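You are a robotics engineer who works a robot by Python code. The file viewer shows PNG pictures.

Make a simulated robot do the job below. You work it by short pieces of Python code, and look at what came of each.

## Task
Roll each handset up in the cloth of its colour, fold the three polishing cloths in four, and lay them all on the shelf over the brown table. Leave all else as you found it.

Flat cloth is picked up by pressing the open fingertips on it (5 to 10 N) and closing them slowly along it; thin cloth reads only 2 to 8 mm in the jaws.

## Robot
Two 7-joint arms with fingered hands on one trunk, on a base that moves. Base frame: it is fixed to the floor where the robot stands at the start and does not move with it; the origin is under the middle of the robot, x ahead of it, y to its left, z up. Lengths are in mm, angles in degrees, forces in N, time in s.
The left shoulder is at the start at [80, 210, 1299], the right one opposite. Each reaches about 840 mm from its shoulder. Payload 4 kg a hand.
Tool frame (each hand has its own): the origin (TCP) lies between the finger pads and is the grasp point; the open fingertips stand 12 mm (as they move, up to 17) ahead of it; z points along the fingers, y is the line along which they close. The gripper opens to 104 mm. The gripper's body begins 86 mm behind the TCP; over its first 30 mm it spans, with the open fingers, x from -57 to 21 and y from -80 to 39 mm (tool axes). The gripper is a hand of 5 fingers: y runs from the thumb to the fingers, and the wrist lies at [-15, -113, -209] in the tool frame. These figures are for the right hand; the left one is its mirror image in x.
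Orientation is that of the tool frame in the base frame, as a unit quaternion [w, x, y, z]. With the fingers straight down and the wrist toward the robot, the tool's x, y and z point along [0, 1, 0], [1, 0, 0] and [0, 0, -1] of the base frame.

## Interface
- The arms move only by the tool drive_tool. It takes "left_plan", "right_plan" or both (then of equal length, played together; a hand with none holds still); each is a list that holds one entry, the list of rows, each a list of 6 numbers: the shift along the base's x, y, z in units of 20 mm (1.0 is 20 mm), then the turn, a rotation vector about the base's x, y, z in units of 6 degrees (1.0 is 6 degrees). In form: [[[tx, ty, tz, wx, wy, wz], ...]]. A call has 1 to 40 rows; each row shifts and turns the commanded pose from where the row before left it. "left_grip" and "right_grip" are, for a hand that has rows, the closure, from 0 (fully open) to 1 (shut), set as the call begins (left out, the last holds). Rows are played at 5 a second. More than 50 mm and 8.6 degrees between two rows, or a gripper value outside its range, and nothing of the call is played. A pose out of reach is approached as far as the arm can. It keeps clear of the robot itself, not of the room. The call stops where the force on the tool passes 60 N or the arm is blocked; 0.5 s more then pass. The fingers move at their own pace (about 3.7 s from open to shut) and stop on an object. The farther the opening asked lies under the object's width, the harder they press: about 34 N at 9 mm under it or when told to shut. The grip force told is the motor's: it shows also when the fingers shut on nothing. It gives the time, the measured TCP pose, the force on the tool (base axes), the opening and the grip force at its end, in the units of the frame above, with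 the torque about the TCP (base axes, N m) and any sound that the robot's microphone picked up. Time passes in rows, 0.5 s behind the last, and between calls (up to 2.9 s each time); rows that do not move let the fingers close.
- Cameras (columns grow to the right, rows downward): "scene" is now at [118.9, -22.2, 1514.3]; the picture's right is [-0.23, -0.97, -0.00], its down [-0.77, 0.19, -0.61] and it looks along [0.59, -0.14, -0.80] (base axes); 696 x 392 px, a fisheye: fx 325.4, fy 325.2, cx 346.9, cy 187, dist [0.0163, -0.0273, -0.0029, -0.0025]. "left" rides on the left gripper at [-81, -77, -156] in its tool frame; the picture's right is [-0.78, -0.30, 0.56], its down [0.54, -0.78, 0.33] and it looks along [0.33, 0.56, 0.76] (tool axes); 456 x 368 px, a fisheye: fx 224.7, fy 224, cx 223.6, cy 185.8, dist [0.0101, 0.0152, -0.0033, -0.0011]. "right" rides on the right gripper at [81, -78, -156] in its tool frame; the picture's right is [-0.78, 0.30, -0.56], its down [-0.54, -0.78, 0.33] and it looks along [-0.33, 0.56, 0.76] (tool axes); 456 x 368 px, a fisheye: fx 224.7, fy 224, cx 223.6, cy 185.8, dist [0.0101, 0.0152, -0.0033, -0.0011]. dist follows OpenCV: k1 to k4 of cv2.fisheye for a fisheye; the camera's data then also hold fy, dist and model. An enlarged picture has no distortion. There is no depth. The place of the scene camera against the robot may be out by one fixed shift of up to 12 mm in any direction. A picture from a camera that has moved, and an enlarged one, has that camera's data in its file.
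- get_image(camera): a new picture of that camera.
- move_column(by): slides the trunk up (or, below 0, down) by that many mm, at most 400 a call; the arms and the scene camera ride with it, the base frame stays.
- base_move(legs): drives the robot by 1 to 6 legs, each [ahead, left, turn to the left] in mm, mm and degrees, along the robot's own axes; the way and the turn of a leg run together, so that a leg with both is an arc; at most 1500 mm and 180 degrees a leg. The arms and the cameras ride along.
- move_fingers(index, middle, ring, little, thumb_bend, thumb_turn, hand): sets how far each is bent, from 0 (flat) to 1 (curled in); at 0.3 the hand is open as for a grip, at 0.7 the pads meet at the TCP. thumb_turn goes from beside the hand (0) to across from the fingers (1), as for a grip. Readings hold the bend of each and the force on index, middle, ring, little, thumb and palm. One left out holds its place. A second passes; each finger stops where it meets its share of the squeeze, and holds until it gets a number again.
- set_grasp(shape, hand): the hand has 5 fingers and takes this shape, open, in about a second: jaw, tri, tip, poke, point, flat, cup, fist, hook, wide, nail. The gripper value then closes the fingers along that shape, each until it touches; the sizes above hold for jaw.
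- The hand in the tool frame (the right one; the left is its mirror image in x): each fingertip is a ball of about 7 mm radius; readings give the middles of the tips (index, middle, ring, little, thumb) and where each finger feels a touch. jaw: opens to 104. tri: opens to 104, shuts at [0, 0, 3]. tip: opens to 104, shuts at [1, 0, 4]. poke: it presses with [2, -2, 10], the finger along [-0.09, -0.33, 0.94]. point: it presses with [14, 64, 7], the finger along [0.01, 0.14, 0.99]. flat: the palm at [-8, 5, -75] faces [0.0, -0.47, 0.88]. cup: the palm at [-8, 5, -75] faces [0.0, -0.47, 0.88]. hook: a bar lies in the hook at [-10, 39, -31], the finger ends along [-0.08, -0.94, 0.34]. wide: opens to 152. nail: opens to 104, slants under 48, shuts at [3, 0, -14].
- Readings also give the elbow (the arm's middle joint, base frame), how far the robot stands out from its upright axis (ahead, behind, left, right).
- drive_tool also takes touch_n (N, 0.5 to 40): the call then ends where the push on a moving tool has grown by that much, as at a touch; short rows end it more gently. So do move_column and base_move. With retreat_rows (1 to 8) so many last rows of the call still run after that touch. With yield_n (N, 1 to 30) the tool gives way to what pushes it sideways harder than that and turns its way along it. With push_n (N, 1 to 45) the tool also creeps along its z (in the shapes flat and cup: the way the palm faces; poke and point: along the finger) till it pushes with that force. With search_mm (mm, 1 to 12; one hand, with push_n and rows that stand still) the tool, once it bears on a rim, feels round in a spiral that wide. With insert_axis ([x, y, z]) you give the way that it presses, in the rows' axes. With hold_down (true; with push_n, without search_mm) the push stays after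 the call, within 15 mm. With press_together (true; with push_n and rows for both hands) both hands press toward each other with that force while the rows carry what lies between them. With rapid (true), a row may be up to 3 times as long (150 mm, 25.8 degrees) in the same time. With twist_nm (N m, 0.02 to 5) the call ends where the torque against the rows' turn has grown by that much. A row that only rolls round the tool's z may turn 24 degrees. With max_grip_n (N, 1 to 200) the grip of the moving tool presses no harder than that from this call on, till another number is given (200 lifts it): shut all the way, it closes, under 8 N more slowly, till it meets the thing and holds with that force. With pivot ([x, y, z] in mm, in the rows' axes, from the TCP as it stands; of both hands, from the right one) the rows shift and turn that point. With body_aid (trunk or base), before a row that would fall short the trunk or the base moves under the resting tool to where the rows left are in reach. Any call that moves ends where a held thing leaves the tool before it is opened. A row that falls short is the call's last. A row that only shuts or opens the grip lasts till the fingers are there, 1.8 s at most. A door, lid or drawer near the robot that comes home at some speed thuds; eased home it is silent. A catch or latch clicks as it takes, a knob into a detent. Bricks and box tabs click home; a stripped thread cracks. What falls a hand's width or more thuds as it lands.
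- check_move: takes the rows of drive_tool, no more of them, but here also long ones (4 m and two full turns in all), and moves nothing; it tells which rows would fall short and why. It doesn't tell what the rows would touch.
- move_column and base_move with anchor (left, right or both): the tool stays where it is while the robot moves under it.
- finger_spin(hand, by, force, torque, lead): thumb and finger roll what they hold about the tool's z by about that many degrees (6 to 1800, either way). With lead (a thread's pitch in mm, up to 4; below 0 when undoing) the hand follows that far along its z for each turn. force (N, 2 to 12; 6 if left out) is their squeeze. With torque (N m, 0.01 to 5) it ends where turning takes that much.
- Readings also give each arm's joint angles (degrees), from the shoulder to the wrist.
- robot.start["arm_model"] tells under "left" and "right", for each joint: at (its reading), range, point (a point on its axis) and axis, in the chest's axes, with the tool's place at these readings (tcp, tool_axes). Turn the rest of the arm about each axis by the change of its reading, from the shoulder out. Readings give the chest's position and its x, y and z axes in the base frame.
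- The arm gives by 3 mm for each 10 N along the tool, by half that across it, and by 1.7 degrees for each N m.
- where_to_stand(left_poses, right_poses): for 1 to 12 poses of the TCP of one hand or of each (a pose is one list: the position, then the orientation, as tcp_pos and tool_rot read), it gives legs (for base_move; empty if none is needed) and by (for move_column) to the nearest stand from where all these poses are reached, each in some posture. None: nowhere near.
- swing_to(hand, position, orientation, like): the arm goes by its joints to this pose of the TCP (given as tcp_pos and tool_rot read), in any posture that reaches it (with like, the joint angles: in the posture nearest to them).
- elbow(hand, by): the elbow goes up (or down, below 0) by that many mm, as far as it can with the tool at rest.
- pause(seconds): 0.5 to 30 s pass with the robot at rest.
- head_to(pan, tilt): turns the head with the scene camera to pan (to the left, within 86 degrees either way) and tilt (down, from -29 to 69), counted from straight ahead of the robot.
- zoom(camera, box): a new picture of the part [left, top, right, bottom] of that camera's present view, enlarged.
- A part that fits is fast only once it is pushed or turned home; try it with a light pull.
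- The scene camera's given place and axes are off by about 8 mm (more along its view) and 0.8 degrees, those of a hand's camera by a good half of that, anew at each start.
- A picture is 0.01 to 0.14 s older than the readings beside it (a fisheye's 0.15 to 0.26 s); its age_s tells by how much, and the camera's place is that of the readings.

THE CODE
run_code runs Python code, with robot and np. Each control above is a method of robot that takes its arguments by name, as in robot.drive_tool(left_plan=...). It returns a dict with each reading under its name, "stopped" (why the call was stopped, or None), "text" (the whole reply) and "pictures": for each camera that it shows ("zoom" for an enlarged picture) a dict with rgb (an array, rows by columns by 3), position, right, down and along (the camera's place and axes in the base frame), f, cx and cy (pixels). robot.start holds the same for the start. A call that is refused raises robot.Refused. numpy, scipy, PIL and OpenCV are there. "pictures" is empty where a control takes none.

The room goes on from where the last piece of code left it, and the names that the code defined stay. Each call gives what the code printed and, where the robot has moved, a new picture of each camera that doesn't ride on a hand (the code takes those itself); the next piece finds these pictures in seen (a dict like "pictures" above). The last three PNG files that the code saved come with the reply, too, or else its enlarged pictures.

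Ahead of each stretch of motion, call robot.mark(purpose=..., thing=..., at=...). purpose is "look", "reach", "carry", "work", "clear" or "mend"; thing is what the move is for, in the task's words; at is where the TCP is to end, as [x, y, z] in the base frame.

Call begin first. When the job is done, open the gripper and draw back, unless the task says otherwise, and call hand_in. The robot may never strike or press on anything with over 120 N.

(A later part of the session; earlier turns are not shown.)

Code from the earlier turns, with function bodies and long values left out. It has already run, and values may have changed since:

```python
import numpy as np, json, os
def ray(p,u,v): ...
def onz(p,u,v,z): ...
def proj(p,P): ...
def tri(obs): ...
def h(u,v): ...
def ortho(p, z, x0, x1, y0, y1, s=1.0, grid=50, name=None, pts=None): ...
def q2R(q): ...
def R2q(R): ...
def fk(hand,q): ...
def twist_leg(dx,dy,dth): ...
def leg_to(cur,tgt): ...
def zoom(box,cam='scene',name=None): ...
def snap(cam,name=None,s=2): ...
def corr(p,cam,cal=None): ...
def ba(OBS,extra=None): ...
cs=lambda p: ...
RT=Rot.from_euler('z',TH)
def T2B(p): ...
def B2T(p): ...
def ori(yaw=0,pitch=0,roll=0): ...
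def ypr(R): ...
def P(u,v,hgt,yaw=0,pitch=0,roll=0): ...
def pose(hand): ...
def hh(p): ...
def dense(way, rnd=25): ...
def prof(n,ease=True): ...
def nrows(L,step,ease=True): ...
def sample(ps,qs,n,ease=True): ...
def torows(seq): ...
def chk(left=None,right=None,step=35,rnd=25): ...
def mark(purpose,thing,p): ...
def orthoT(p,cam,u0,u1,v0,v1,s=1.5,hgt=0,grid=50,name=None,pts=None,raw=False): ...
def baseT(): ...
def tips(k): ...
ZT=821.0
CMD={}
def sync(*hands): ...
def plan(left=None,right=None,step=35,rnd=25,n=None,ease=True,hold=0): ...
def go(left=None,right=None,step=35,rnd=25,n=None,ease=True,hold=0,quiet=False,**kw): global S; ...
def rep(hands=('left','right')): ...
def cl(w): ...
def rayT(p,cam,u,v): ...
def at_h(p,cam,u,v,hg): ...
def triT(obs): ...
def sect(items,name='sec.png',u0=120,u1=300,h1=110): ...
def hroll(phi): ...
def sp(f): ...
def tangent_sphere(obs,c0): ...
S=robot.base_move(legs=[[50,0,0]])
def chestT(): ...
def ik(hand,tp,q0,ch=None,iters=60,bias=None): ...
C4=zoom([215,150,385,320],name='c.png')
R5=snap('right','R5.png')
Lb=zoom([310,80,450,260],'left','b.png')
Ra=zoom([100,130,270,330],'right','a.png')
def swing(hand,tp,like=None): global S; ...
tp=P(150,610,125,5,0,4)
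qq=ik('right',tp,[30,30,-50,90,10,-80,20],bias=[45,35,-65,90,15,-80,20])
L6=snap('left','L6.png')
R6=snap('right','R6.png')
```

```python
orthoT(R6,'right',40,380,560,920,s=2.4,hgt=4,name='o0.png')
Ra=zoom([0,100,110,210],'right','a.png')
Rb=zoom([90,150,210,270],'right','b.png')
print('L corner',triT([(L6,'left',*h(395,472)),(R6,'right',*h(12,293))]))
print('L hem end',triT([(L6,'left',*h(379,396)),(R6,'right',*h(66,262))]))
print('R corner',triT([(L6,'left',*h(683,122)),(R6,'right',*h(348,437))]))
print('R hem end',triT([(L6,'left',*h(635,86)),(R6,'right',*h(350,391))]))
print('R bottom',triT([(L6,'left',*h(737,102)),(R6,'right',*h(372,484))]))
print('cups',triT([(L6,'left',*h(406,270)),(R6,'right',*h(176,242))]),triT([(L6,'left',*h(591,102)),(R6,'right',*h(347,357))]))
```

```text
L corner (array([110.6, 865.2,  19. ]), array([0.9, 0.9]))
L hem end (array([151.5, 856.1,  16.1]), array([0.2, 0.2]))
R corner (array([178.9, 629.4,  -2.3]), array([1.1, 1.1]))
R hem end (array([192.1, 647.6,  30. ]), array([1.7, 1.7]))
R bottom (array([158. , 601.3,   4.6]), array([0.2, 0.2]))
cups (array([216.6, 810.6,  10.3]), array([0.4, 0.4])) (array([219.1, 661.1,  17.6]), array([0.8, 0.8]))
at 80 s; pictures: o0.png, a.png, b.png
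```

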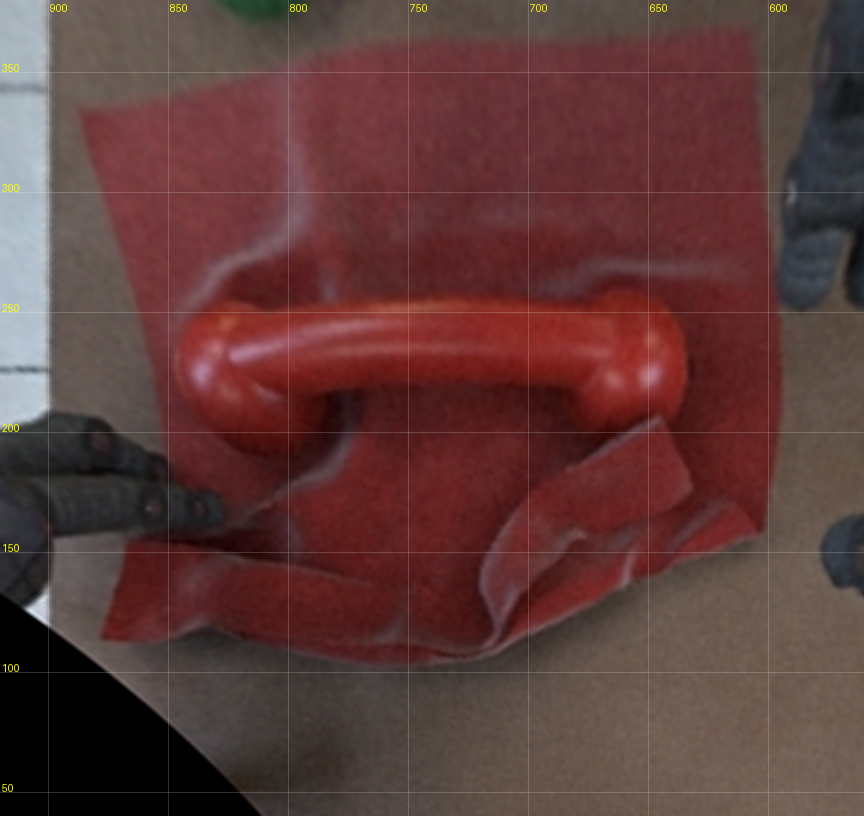

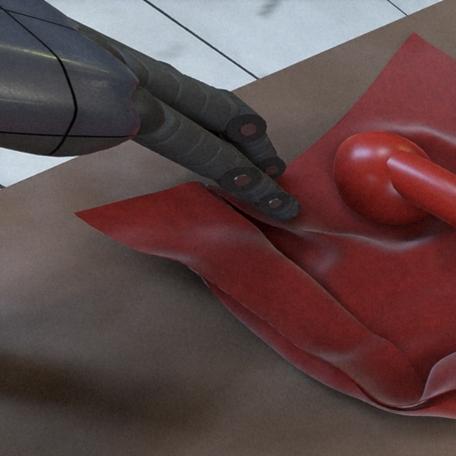

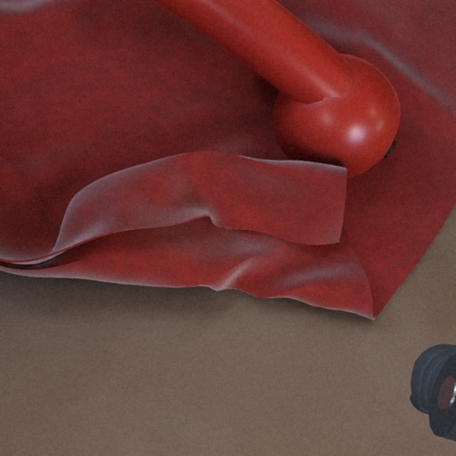

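```python
def sim(hand,way,step=30,show=True):
    ps,qs=dense([CMD[hand]]+list(way),15); seq=sample(ps,qs,nrows(len(ps)-1,step)); q=S[hand+'_joint angles']; out=[]
    for tp in seq:
        q,e,el=ik(hand,tp,q,iters=25); out.append(np.r_[q,e])
    out=np.array(out)
    if show: print('end',out[-1].round(),'min',out.min(0).round(),'max',out.max(0).round(),'elbow',el)
    return out
def tipat(tp,hand,w,which='thumb'):
    sg=1 if hand=='right' else -1
    t={'thumb':[0,-w/2-7.5,3],'index':[6*sg,w/2+7,4],'middle':[-11*sg,w/2+7,4],'ring':[-28*sg,w/2+8,0]}[which]
    return hh(tp[0]+tp[1].apply(t))
for yw,pt in ((-10,35),(-30,35),(-45,35),(-30,25)):
    w=[P(105,850,50,yw,pt-10,-4),P(122,852,22,yw,pt,-4)]
    print(yw,pt); sim('left',w); print([tipat(w[-1],'left',30,k) for k in ('thumb','index','middle','ring')])
```

```text
-10 35
end [-32. -26.  14.  91.  33.   7. -22.   0.] min [-32. -26.  -7.  91.   4. -52. -23.   0.] max [ -1. -10.  14. 104.  33.   7.  -3.   0.] elbow [-351.4 1000.4  231.3]
[array([105.5, 854.7,   6.6]), array([140.7, 842.3,  31.7]), array([144.3, 858.9,  30.7]), array([146.5, 876. ,  33.6])]
-30 35
end [ -6. -17.  16.  86.  91. -41. -97.   0.] min [ -8. -20.  -7.  86.   4. -52. -97.   0.] max [ -1. -10.  16. 102.  91. -40.  -3.   0.] elbow [-330.7  933.2  212.5]
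[array([107.4, 860.2,   6.6]), array([136.2, 836.5,  31.7]), array([145.3, 850.9,  30.7]), array([153.3, 866.2,  33.6])]
-45 35
end [  2.  -7.  19.  79.  80. -66. -98.   0.] min [ -2. -14.  -7.  79.   4. -66. -98.   0.] max [  2.  -7.  19. 100.  80. -48.  -3.   0.] elbow [-280.   918.6  198.1]
[array([110. , 863.7,   6.6]), array([131.8, 833.4,  31.7]), array([144.2, 844.9,  30.7]), array([155.9, 857.6,  33.6])]
-30 25
end [ -2. -15.  11.  92.  65. -43. -74.   0.] min [ -2. -16.  -7.  92.   4. -52. -74.   0.] max [ -1. -10.  11. 103.  65. -43.  -3.   0.] elbow [-321.6  926.6  209.1]
[array([105.3, 861.4,   9.8]), array([137.4, 835.9,  28.1]), array([146.4, 850.3,  27. ]), array([154.7, 865.4,  30. ])]
at 80 s; pictures: none, as the robot has not moved
```

```python
mark('mend','red cloth',P(121,851,21))
go(left=[P(104,845,42,-14,6,-4),P(90,866,45,-27,26,-4),P(98,864,22,-30,30,-4)],step=20,rnd=10,left_grip=cl(30))
Ra=zoom([0,90,120,210],'right','a.png')
go(left=[P(121,851,21.5,-30,30,-4)],n=4)
print(tips('left'))
Ra=zoom([0,90,120,210],'right','b.png')
La=zoom([150,140,300,290],'left','c.png')
```

```text
L [ 96.4 863.6  23.6] ypr [-30.1  30.2  -3.8] F [ 1.7 -0.2  0.9] w 29.6 gf 0.1 ff [0.1, 0.1, 0.1, 0.0, 0.0, 0.1] q [-11, -22, 20, 92, 84, -40, -89]
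L [120.2 850.5  22.9] ypr [-30.1  30.2  -3.8] F [0.7 1.2 0.5] w 29.6 gf 0.1 ff [0.0, 0.0, 0.0, 0.0, 0.1, 0.0] q [-12, -18, 18, 90, 80, -38, -85]
[[134.9 834.8  30.7]
 [144.  849.3  29.3]
 [151.  863.3  33.1]
 [157.5 880.1  43.4]
 [103.4 859.5   8.7]]
at 85 s; pictures: scene, a.png, b.png, c.png
```

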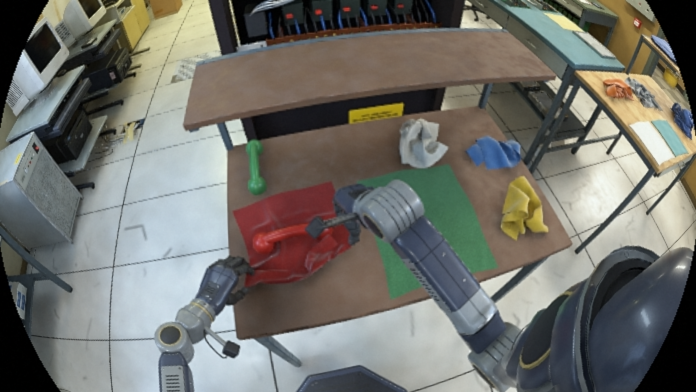

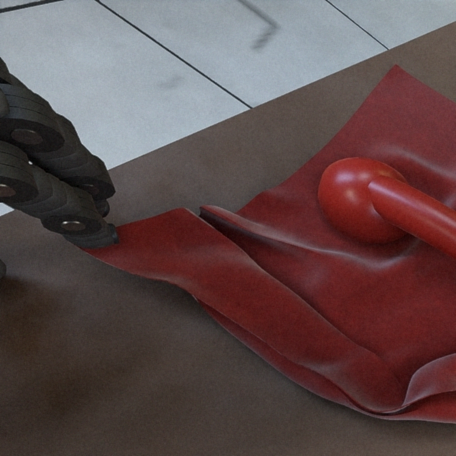

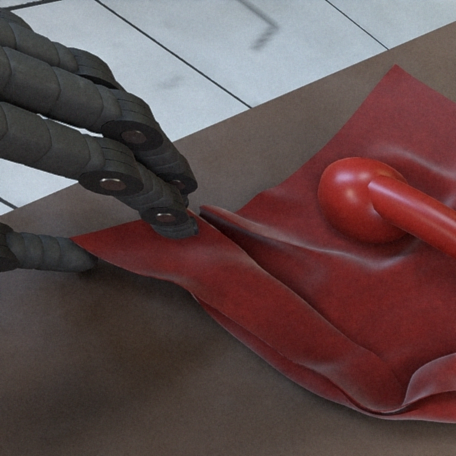

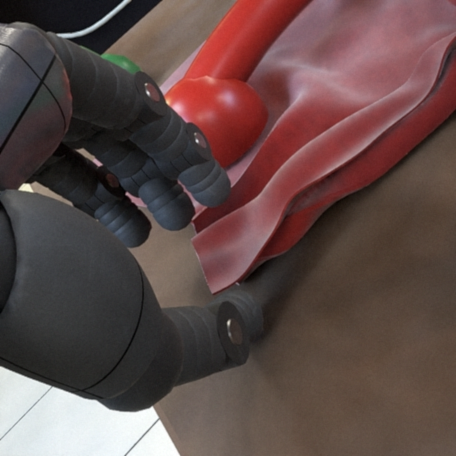

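```python
go(left=[P(126,849,19.5,-30,30,-4)],n=4,hold=3,left_grip=1,max_grip_n=12)
print(S['left_fingertips'])
La=zoom([150,140,300,290],'left','c.png')
go(left=[P(112,856,38,-30,30,-4),P(75,866,40,-28,28,-4),P(52,868,28,-26,26,-4)],step=18,rnd=10)
R6=snap('right','R6.png'); L6=snap('left','L6.png')
```

```text
L [125.3 848.8  20.8] ypr [-30.1  30.2  -3.8] F [ 0.3 -0.1  0.1] w 0.0 gf 12.4 ff [0.0, 0.0, 0.0, 0.0, 0.1, 0.0] q [-12, -17, 18, 89, 80, -38, -85]
[[-7.1, 3.9, 4.7], [11.3, 1.0, 4.0], [26.9, 0.4, 0.5], [43.3, 1.5, -11.9], [-0.1, -6.6, 3.9]]
L [ 50.9 867.9  29.6] ypr [-25.9  26.4  -4. ] F [ 1.9 -0.1  1.5] w 0.0 gf 11.8 ff [0.0, 0.1, 0.1, 0.0, 0.0, 0.0] q [-10, -32, 15, 101, 81, -33, -82]
at 89 s; pictures: scene, c.png, R6.png, L6.png
```

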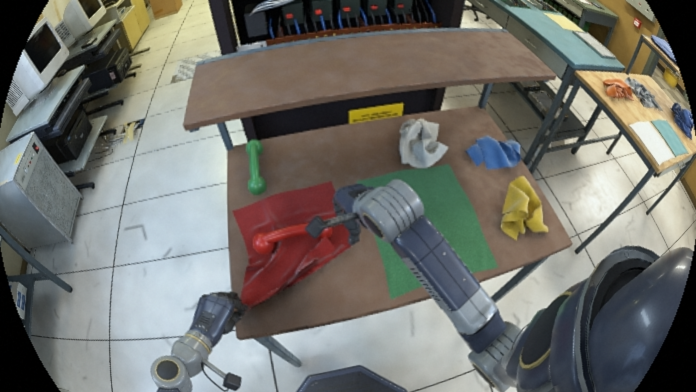

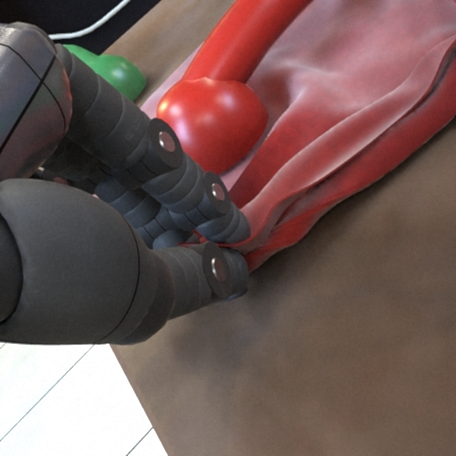

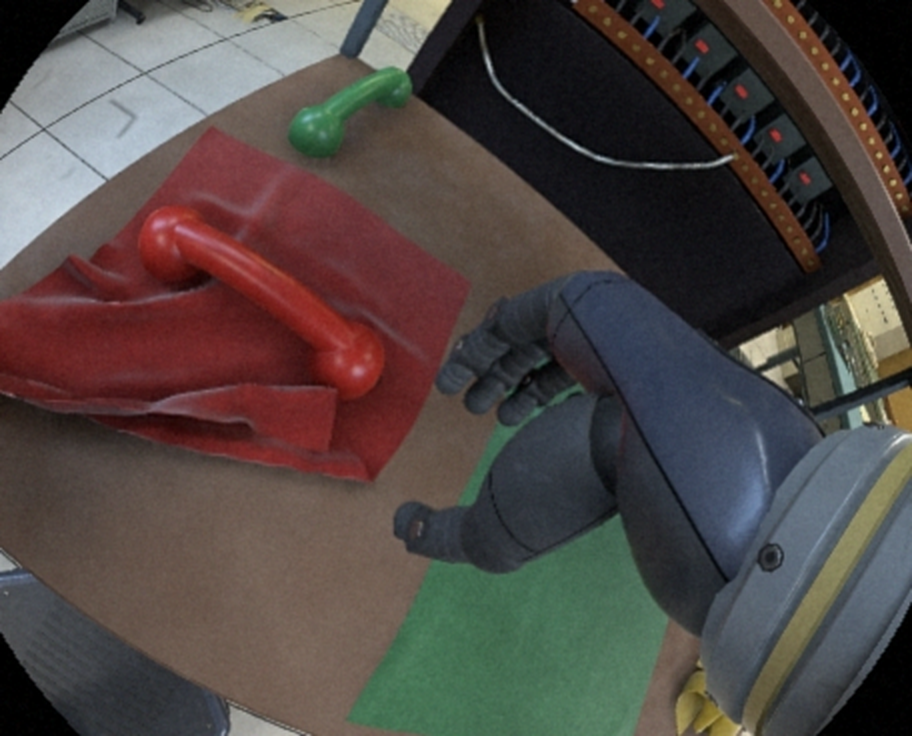

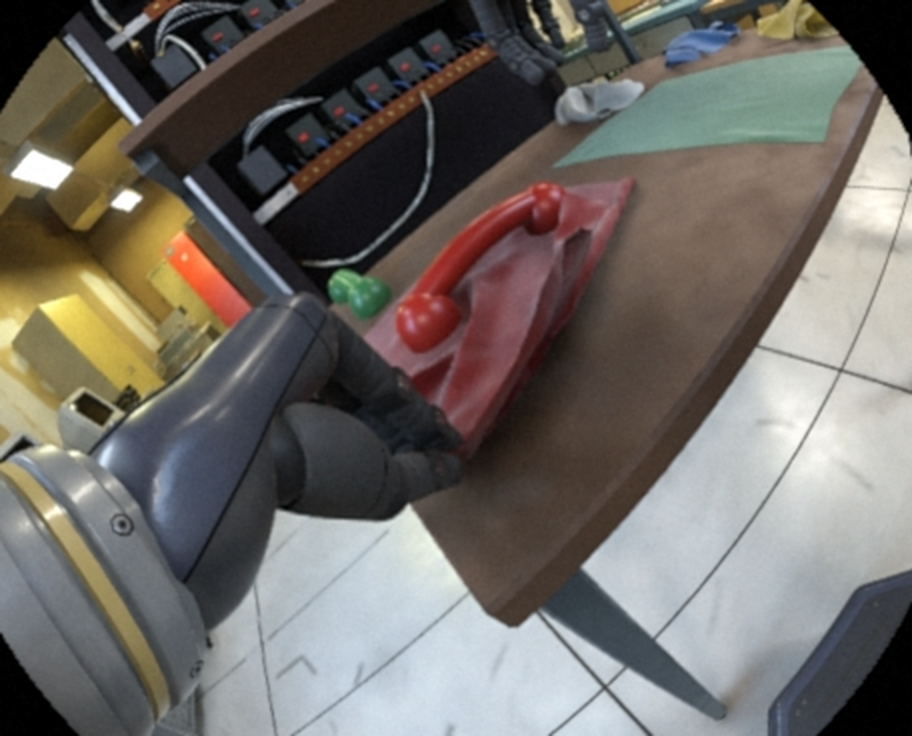

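```python
Rb=zoom([90,160,210,270],'right','a.png')
Lb=zoom([235,70,335,170],'left','b.png')
C4=zoom([280,200,360,280],name='c.png')
```

```text
at 89 s; pictures: a.png, b.png, c.png
```

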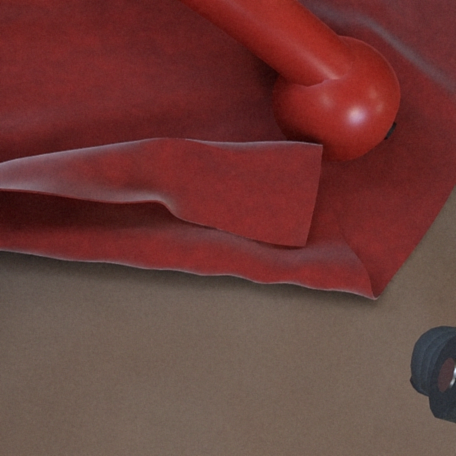

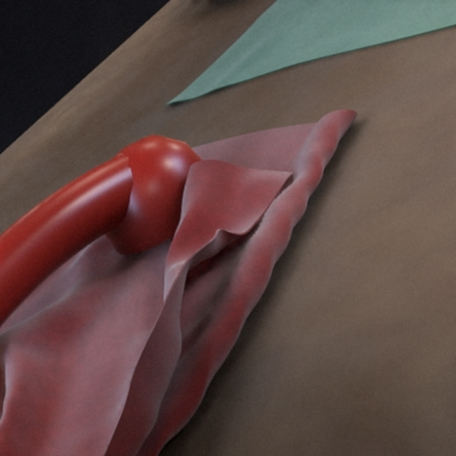

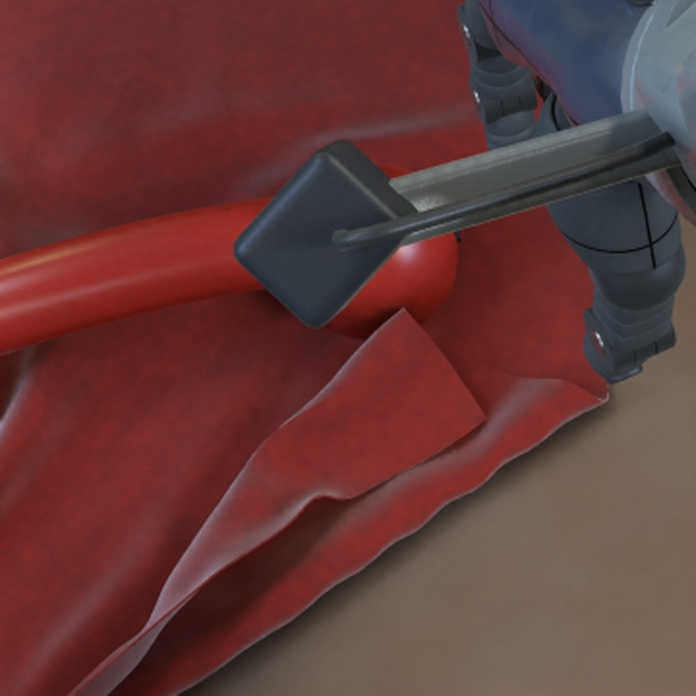

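```python
print('corner',triT([(Rb,'right',305,246),(Lb,'left',293,173),(C4,'scene',486,418)]))
print('hem end',triT([(Rb,'right',322,144),(Lb,'left',192,163),(C4,'scene',404,307)]))
print('bottom',triT([(Rb,'right',376,298),(Lb,'left',356,112),(C4,'scene',609,398)]))
print('edge kink',triT([(Rb,'right',163,203),(Lb,'left',219,230),(C4,'scene',318,495)]))
print([at_h(C4,'scene',*q,8) for q in ((470,490),(350,578),(250,650))])
```

```text
corner (array([161.5, 639.2,   3.9]), array([1.9, 0.7, 1.3]))
hem end (array([191.9, 656.8,  25.2]), array([1. , 0.2, 1.2]))
bottom (array([158.7, 603.1,   5.3]), array([1.6, 1. , 0.7]))
edge kink (array([143.5, 691.8,  16.6]), array([2.3, 1.2, 1.2]))
[array([138.8, 650. ,   8. ]), array([120.6, 688.6,   8. ]), array([106.5, 719.4,   8. ])]
at 89 s; pictures: none, as the robot has not moved
```

```python
mark('mend','red cloth',P(115,665,50))
w=[P(115,630,90,18,18,4),P(105,660,55,25,30,4)]
sim('right',w)
go(left=[P(65,872,65,-26,24,-4),P(88,878,92,-24,20,-4)],right=w,right_grip=cl(30),step=24)
Rb=zoom([110,110,300,300],'right','a.png')
C4=zoom([250,190,360,300],name='c.png')
L6=snap('left','L6.png')
```

```text
end [ 30. -26. -25. 100.  58. -32. -77.   0.] min [ 30. -27. -79. 100.  -1. -77. -77.   0.] max [ 64.  15. -25. 112.  58. -32.  24.   0.] elbow [-360.   575.5  232.7]
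L [ 86.8 877.9  93.3] ypr [-24.1  20.   -4. ] F [ 0.7 -0.2 -0.4] w 0.0 gf 12.0 ff [0.1, 0.0, 0.0, 0.1, 0.0, 0.0] q [-8, -24, 18, 114, 49, -47, -48]
R [104.4 659.8  54.4] ypr [24.8 30.2  3.9] F [ 0.4 -1.3  1. ] w 30.0 gf 0.0 ff [0.0, 0.0, 0.0, 0.0, 0.0, 0.0] q [16, -25, -18, 100, 58, -26, -71]
at 92 s; pictures: scene, a.png, c.png, L6.png
```

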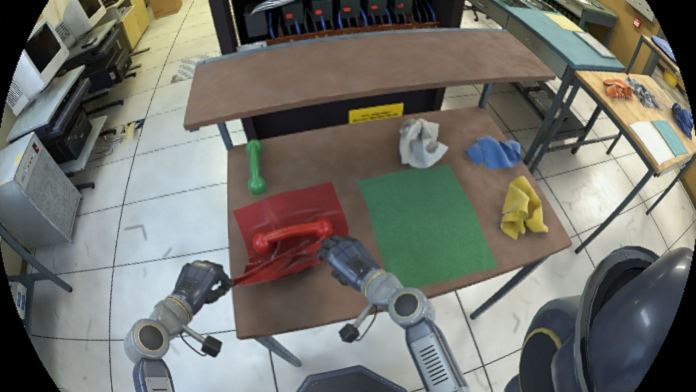

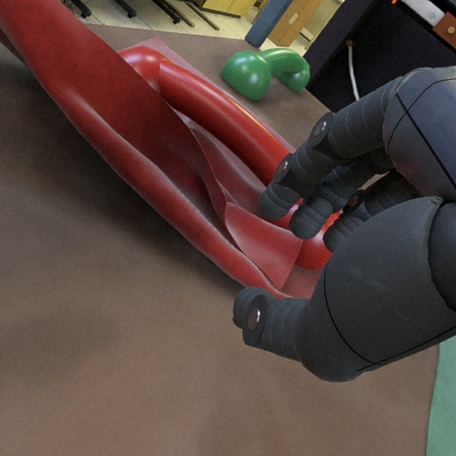

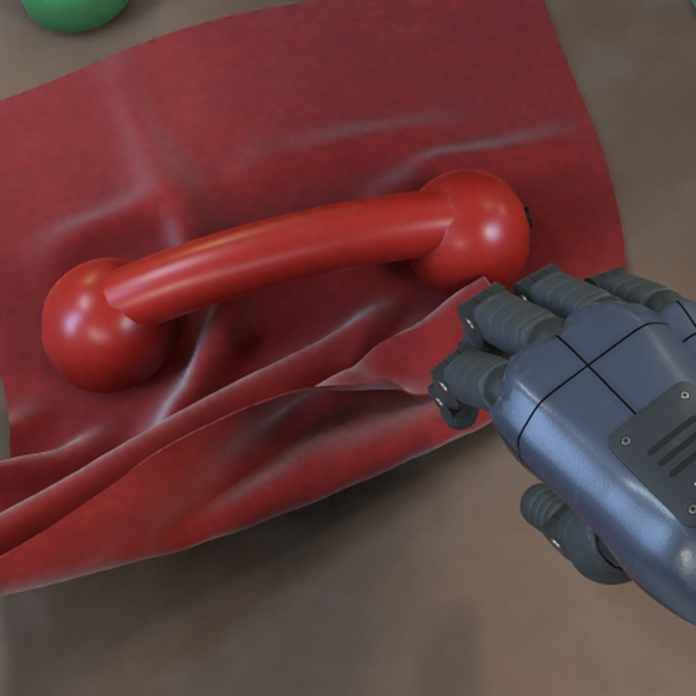

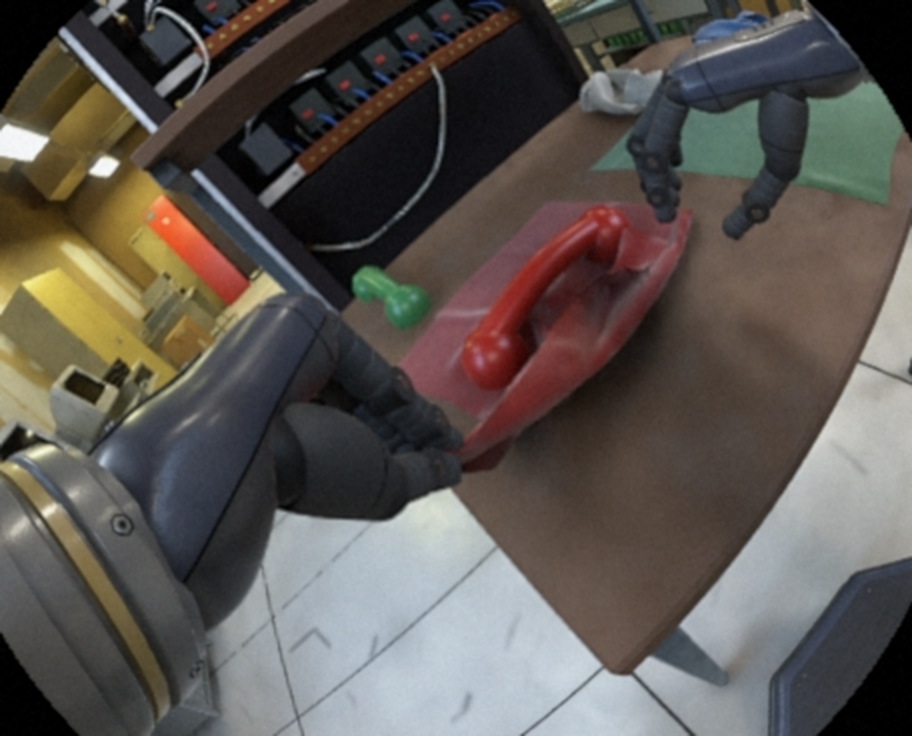

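```python
Lb=zoom([280,90,360,170],'left','b.png')
print('junction',triT([(Rb,'right',191,127),(C4,'scene',316,386)]))
print('kink',triT([(Rb,'right',226,205),(C4,'scene',398,388)]))
print('kink2',triT([(Rb,'right',227,228),(C4,'scene',425,394)]))
print('hem end',triT([(Rb,'right',302,240),(C4,'scene',486,277)]))
print([at_h(Rb,'right',281,291,g) for g in (2,6,10)])
print([at_h(C4,'scene',*q,8) for q in ((470,432),(400,464),(300,503))])
```

```text
junction (array([147.7, 733.6,  48.8]), array([2.8, 2.8]))
kink (array([153.6, 699.9,  24. ]), array([2.1, 2.1]))
kink2 (array([153.2, 690.8,  14.2]), array([1.4, 1.4]))
hem end (array([195.6, 656.5,  18.2]), array([2.9, 2.9]))
[array([163. , 643.9,   2. ]), array([157. , 644.4,   6. ]), array([151. , 644.9,  10. ])]
[array([136. , 677.9,   8. ]), array([129.4, 706.6,   8. ]), array([122.8, 746.2,   8. ])]
at 92 s; pictures: b.png
```

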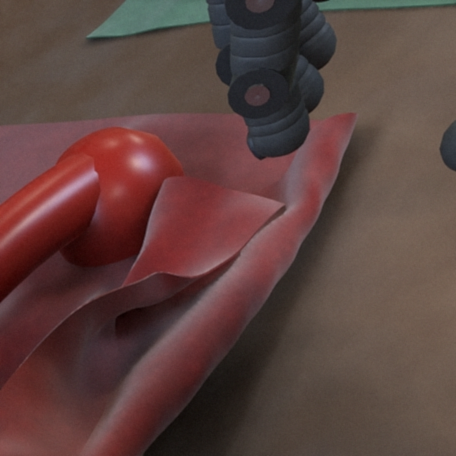

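```python
go(right=[P(130,693,44,20,35,4),P(160,704,29.5,20,35,4)],step=14,rnd=10,right_grip=cl(26))
print(tips('right'))
Lb=zoom([270,90,360,180],'left','b.png')
Rb=zoom([160,160,290,290],'right','a.png')
```

```text
R [160.2 704.   29. ] ypr [20.1 34.8  3.7] F [-1.1 -1.8  1.1] w 24.3 gf 0.1 ff [0.0, 0.0, 0.0, 0.1, 0.1, 0.0] q [11, -12, -29, 84, 70, -5, -75]
[[175.7 716.5  37.4]
 [181.3 700.7  36.7]
 [187.2 684.2  39.3]
 [187.8 667.6  49.1]
 [145.9 699.3  15.3]]
at 94 s; pictures: scene, b.png, a.png
```

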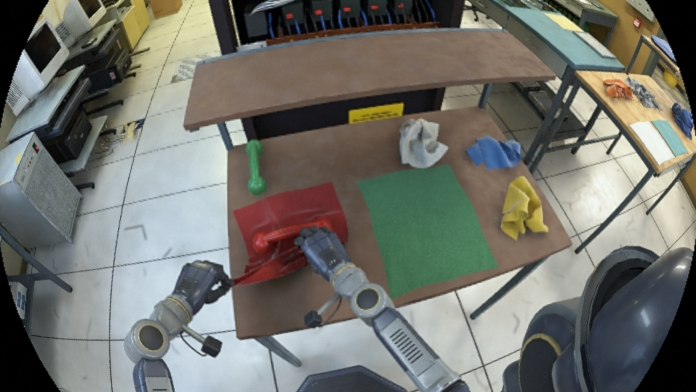

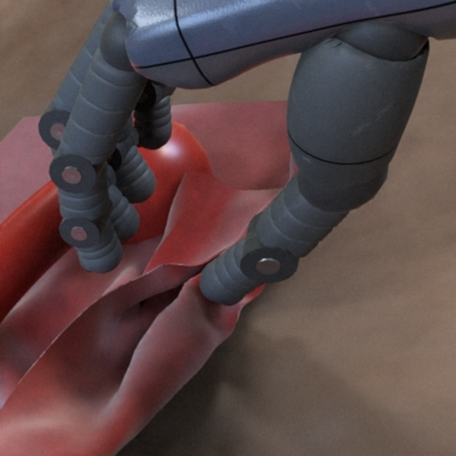

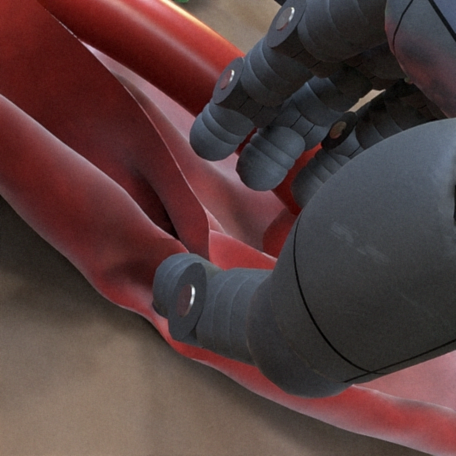

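```python
go(right=[P(167,705,27,20,35,4)],n=4,hold=2,right_grip=1,max_grip_n=12)
print(S['right_fingertips'])
Lb=zoom([270,90,360,180],'left','b.png')
go(left=[P(72,872,72,-24,18,-4),P(60,868,50,-22,15,-4)],right=[P(150,695,55,22,24,4),P(100,675,60,22,18,4),P(62,664,50,22,15,4)],step=22,rnd=12)
L6=snap('left','L6.png'); R6=snap('right','R6.png')
```

```text
R [166.8 704.9  26.8] ypr [20.3 34.8  3.7] F [-0.1  1.9  0.6] w 0.0 gf 11.5 ff [0.0, 0.0, 0.0, 0.0, 0.0, 0.1] q [12, -11, -30, 82, 70, -4, -74]
[[7.2, 0.7, 4.2], [-11.7, -0.2, 4.6], [-27.8, 0.5, 0.0], [-42.0, 2.3, -11.7], [-1.2, -4.9, 4.3]]
L [ 58.5 867.6  51.7] ypr [-22.3  15.3  -4. ] F [ 1.1 -1.2  0.9] w 0.0 gf 12.1 ff [0.1, 0.1, 0.0, 0.1, 0.0, 0.1] q [-7, -29, 11, 111, 42, -40, -44]
R [ 61.9 664.9  49.4] ypr [21.9 15.1  3.7] F [0.8 0.2 1.5] w 0.0 gf 2.9 ff [0.1, 0.0, 0.0, 0.0, 0.1, 0.0] q [25, -30, -30, 109, 17, -36, -36]
at 99 s; pictures: scene, b.png, L6.png, R6.png
```

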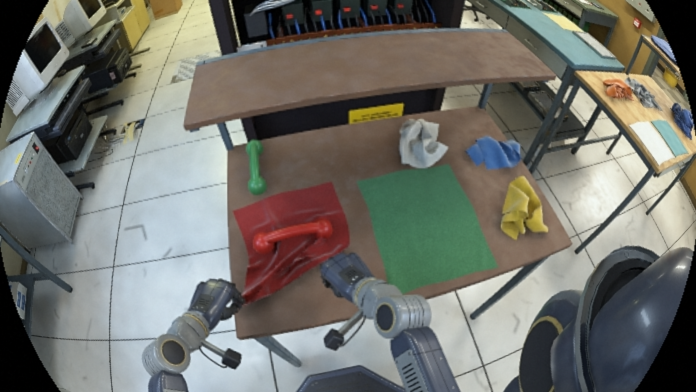

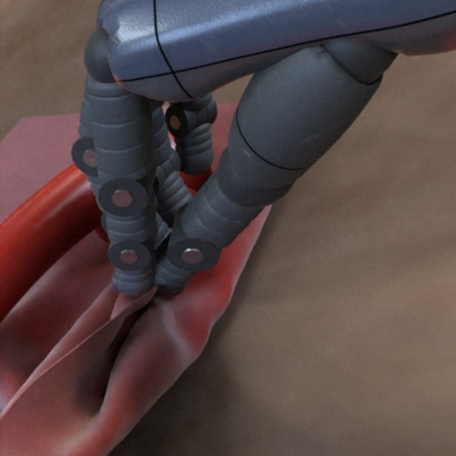

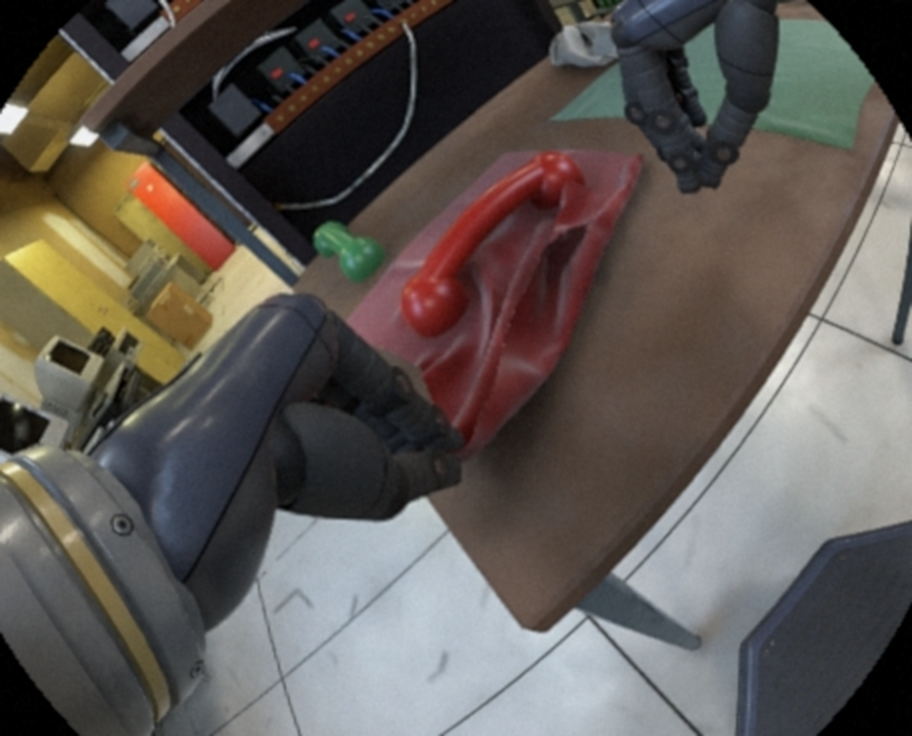

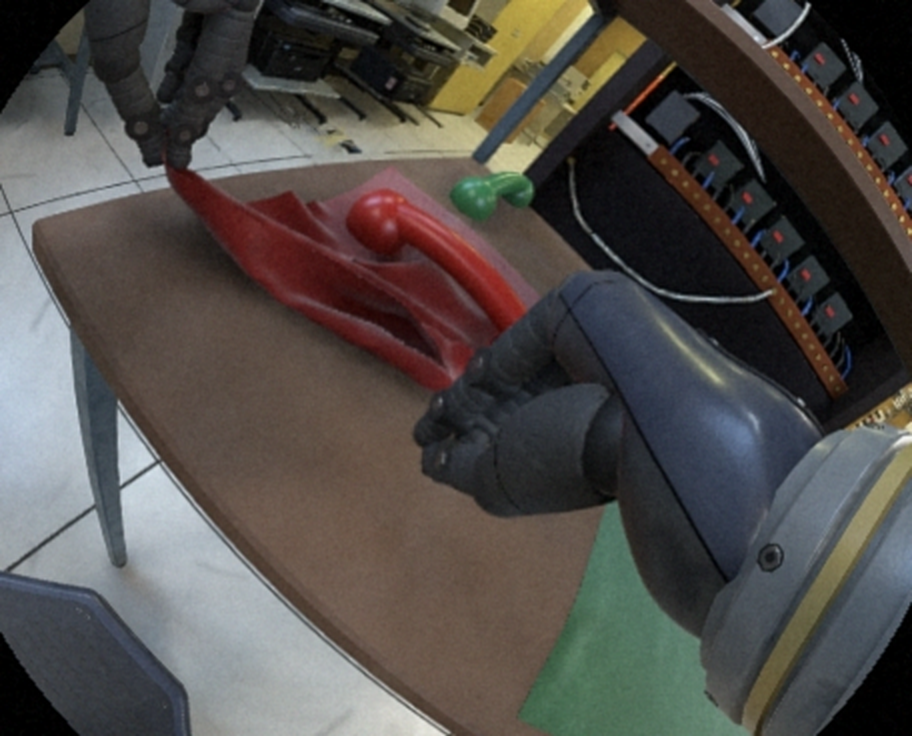

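```python
mark('mend','red cloth',P(158,858,160))
go(left=[P(95,866,115,-22,10,-4),P(158,858,160,-22,5,-4)],right=[P(95,620,85,22,10,4)],right_grip=cl(34),step=24,rnd=20)
R6=snap('right','R6.png'); L6=snap('left','L6.png')
C4=zoom([230,180,370,320],name='c.png')
```

```text
L [156.9 857.8 161.2] ypr [-21.8   5.3  -4. ] F [ 0.6  0.4 -0.4] w 0.0 gf 12.0 ff [0.0, 0.0, 0.0, 0.0, 0.0, 0.0] q [-7, 7, 10, 113, 18, -81, -20]
R [ 95.6 619.9  84.6] ypr [22.  10.5  3.7] F [ 1.1  1.2 -0.2] w 33.8 gf 0.1 ff [0.0, 0.0, 0.0, 0.0, 0.1, 0.0] q [29, -19, -29, 113, 16, -55, -30]
at 101 s; pictures: scene, R6.png, L6.png, c.png
```

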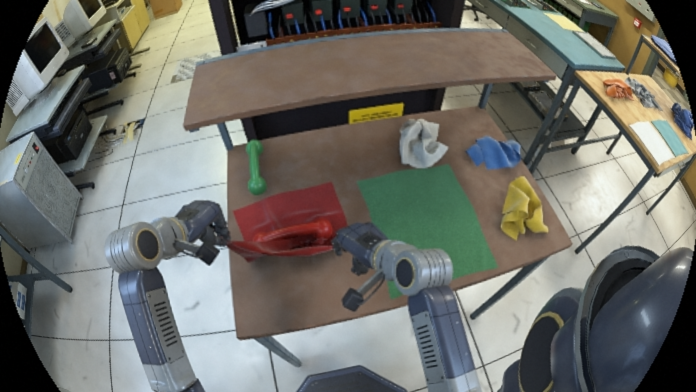

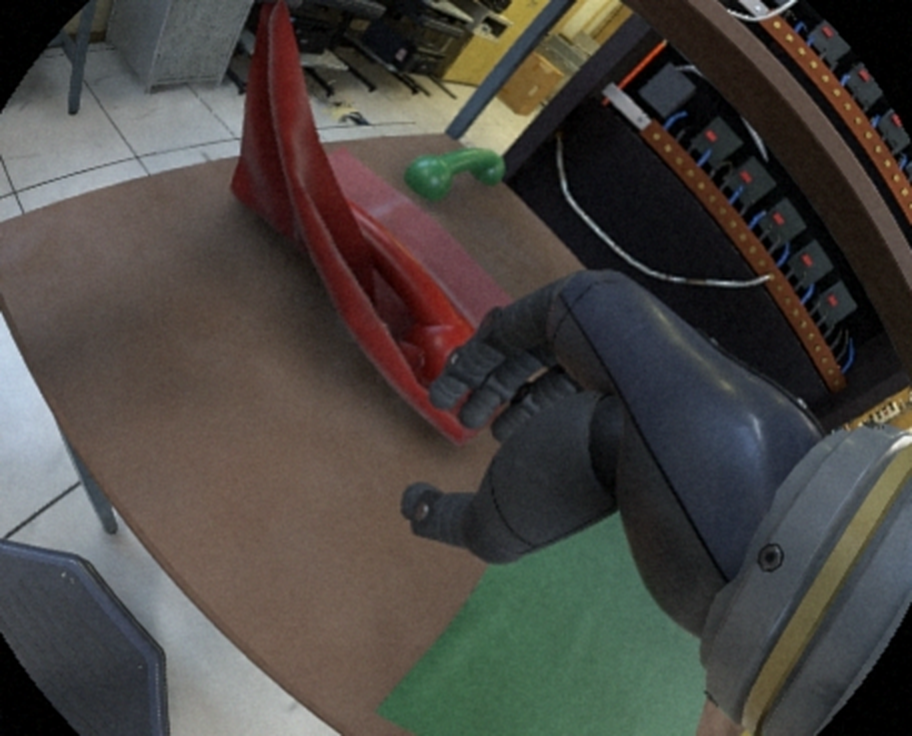

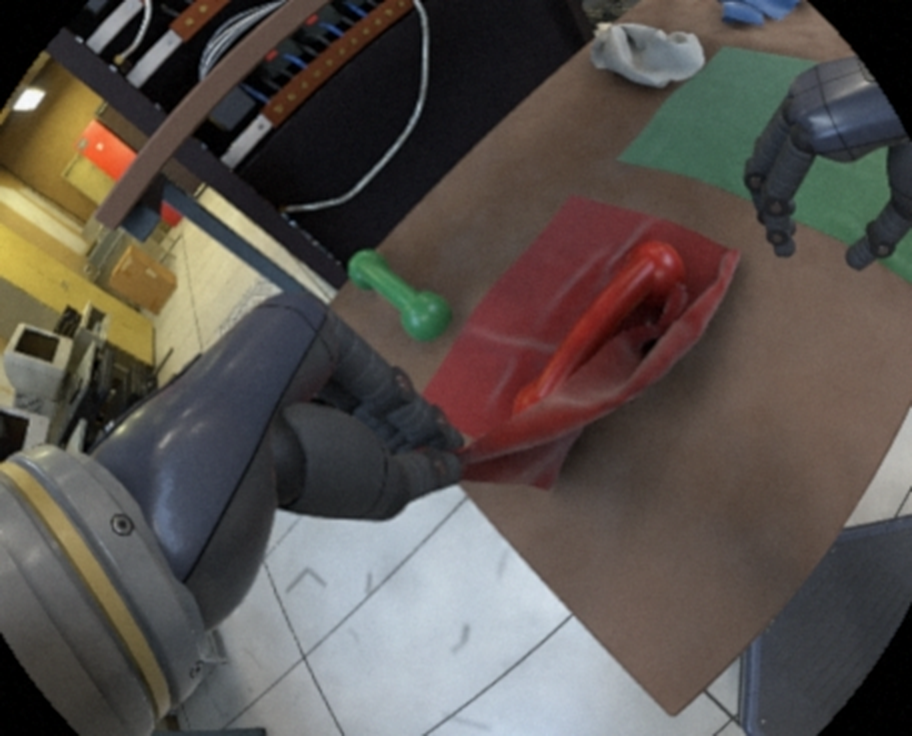

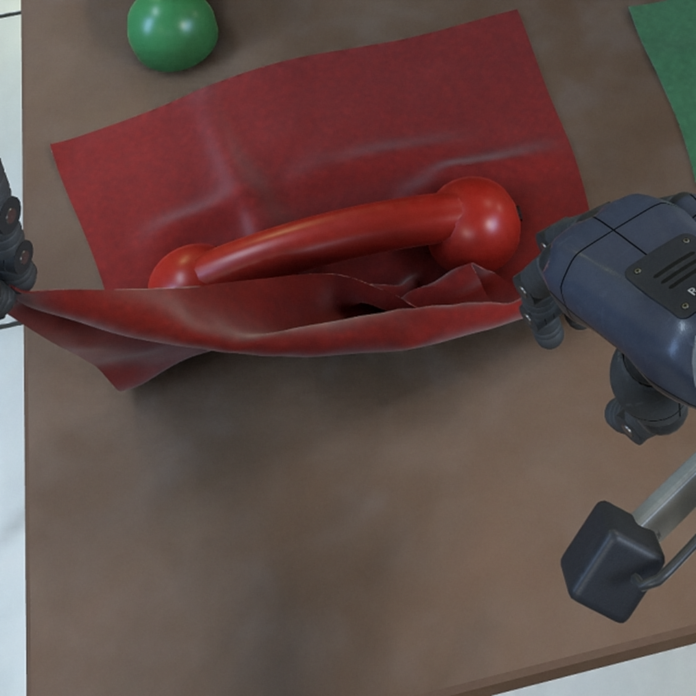

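```python
mark('mend','red cloth',P(55,856,30))
go(left=[P(95,858,110,-22,10,-4),P(55,856,30,-22,15,-4)],step=28,rnd=20)
Rb=zoom([120,110,280,270],'right','a.png')
Lb=zoom([240,60,350,170],'left','b.png')
C4=zoom([260,200,360,300],name='c.png')
```

```text
L [ 53.3 855.3  31.4] ypr [-21.9  15.2  -3.9] F [ 1.2 -0.5  0.6] w 0.0 gf 11.8 ff [0.0, 0.0, 0.0, 0.0, 0.0, 0.0] q [-10, -30, 9, 108, 41, -34, -42]
at 103 s; pictures: scene, a.png, b.png, c.png
```

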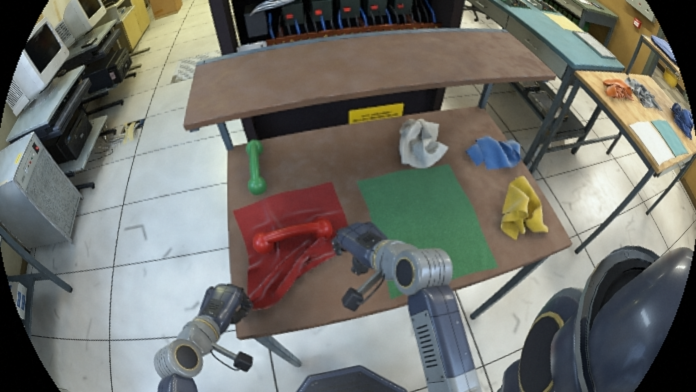

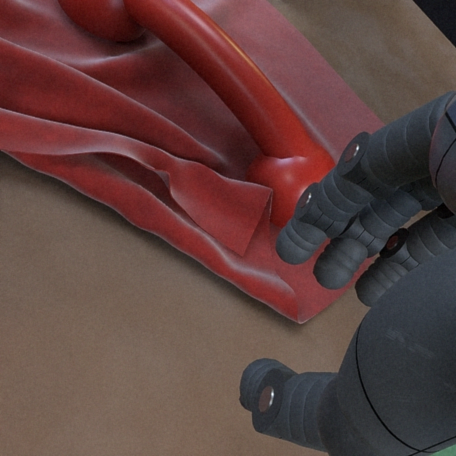

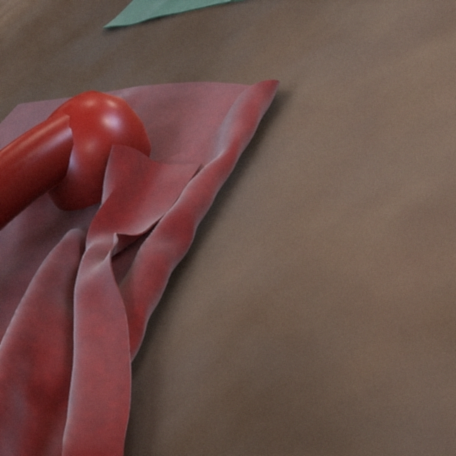

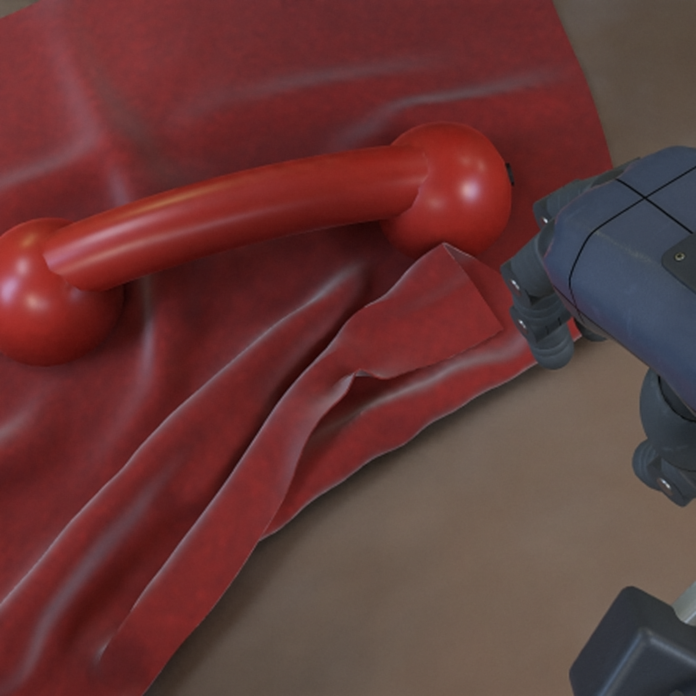

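```python
print('corner',triT([(Rb,'right',243,256),(Lb,'left',200,165),(C4,'scene',502,331)]))
print('peak',triT([(Rb,'right',270,189),(Lb,'left',112,146),(C4,'scene',444,243)]))
print('kink',triT([(Rb,'right',167,173),(Lb,'left',114,235),(C4,'scene',355,373)]))
print('kink2',triT([(Rb,'right',171,195),(C4,'scene',385,378)]))
print('fold',triT([(Rb,'right',222,178),(Lb,'left',103,203),(C4,'scene',385,295)]))
print('bottom',triT([(Rb,'right',301,324),(Lb,'left',279,80)]))
print([at_h(C4,'scene',*q,5) for q in ((520,372),(440,420),(360,472))])
print([at_h(C4,'scene',*q,20) for q in ((340,385),(310,435),(285,500))])
```

```text
corner (array([165.1, 649.8,   2.6]), array([3.1, 1.6, 2.5]))
peak (array([193.5, 665.2,  23.5]), array([2.6, 1.7, 1.6]))
kink (array([155.5, 704.5,  14.6]), array([2.9, 1.6, 2.5]))
kink2 (array([157.9, 695.6,   0.3]), array([1.5, 1.5]))
fold (array([183.2, 687.8,  13. ]), array([3.6, 1.3, 3.5]))
bottom (array([162.8, 601.9,   4.7]), array([2.2, 2.2]))
[array([145.7, 649.2,   5. ]), array([134.4, 680.6,   5. ]), array([122. , 711.4,   5. ])]
[array([148.7, 712.6,  20. ]), array([132.8, 725.6,  20. ]), array([111.7, 737.3,  20. ])]
at 103 s; pictures: none, as the robot has not moved
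```

```python
S=robot.set_grasp(shape='tip',hand='right'); print(S['right_fingertips'],S['right_grip_width'],S['right_bend'])
go(right=[P(150,660,70,28,5,0),P(174,677,48,28,5,0)],right_grip=cl(28),n=13,max_grip_n=12)
print(S['right_fingertips'],S['right_bend']); print(tips('right'))
Rb=zoom([150,140,300,290],'right','a.png')
Lb=zoom([220,30,350,160],'left','b.png')
```

```text
[[0.2, 57.0, 2.5], [-8.4, -4.2, -44.5], [-25.1, -6.2, -52.9], [-36.0, -8.9, -58.8], [-0.1, -58.9, 1.6]] 91.6 [0.32, 0.91, 0.94, 0.95, 0.33, 0.97]
R [174.8 677.3  47.5] ypr [28.   5.3 -0.1] F [-0.4 -2.1  0.6] w 27.7 gf 0.0 ff [0.0, 0.0, 0.1, 0.0, 0.0, 0.0] q [21, 7, -44, 91, 9, -54, -6]
[[-0.1, 21.4, 4.4], [-9.5, -4.1, -47.1], [-25.9, -6.8, -54.9], [-35.2, -8.5, -61.9], [0.3, -21.7, 3.6]] [0.59, 0.93, 0.95, 0.96, 0.6, 1.0]
[[194.1 687.4  45.1]
 [171.8 665.1  94. ]
 [176.5 649.  101.6]
 [178.8 639.7 108.4]
 [155.9 667.6  41.9]]
at 107 s; pictures: scene, a.png, b.png
```

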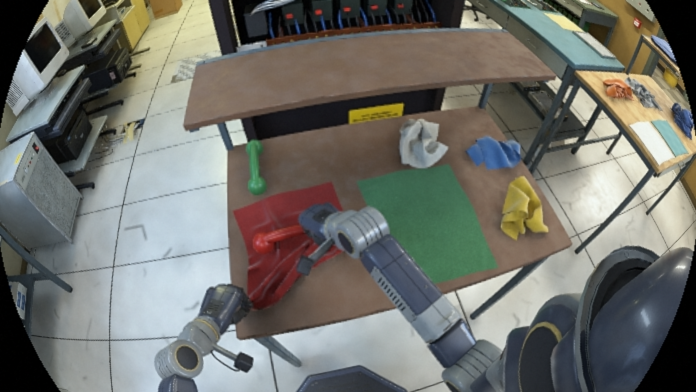

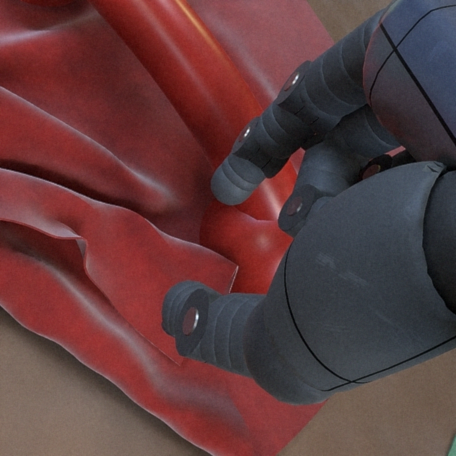

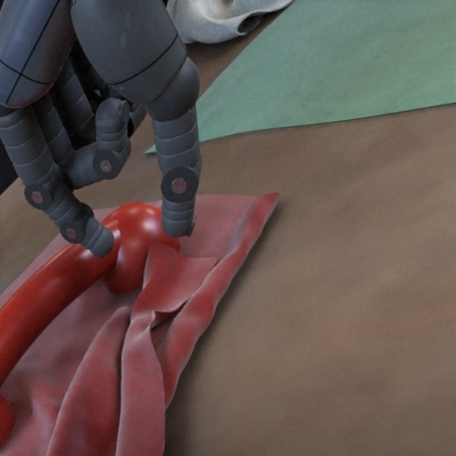

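```python
def by_thumb(u,v,g,yaw,pitch,roll=0,w=14):
    R=ori(yaw,pitch,roll); return (np.array([u,v,ZT+g])-R.apply([0,-w/2-7.5,3.5]),R)
w=[P(135,690,55,36,22,0),by_thumb(112,712,22,42,35,w=20),by_thumb(120,719,13,42,35,w=20)]
sim('right',w)
go(left=[P(56,857,48,-22,15,-4)],right=w,right_grip=cl(20),step=20,rnd=8)
print(tips('right')[[0,4]])
Rb=zoom([140,150,290,300],'right','a.png')
Lb=zoom([230,60,360,190],'left','b.png')
```

```text
end [ 20. -13. -29.  83.  78. -31. -95.   0.] min [ 20. -15. -44.  83.  10. -54. -95.   0.] max [ 27.   8. -27.  96.  78. -31.  -6.   0.] elbow [-307.   526.6  204.9]
L [ 54.5 857.   49.5] ypr [-21.9  15.2  -3.9] F [ 0.6 -0.4 -0.8] w 0.0 gf 12.2 ff [0.1, 0.0, 0.1, 0.0, 0.1, 0.0] q [-9, -30, 9, 111, 39, -38, -39]
R [129.3 726.8  25.3] ypr [41.7 35.  -0.2] F [-1.5 -1.2  0.7] w 21.7 gf 0.0 ff [0.0, 0.0, 0.0, 0.0, 0.0, 0.1] q [21, -13, -29, 84, 78, -30, -95]
[[141.8 737.5  31.8]
 [119.2 718.4  12.8]]
at 110 s; pictures: scene, a.png, b.png
```

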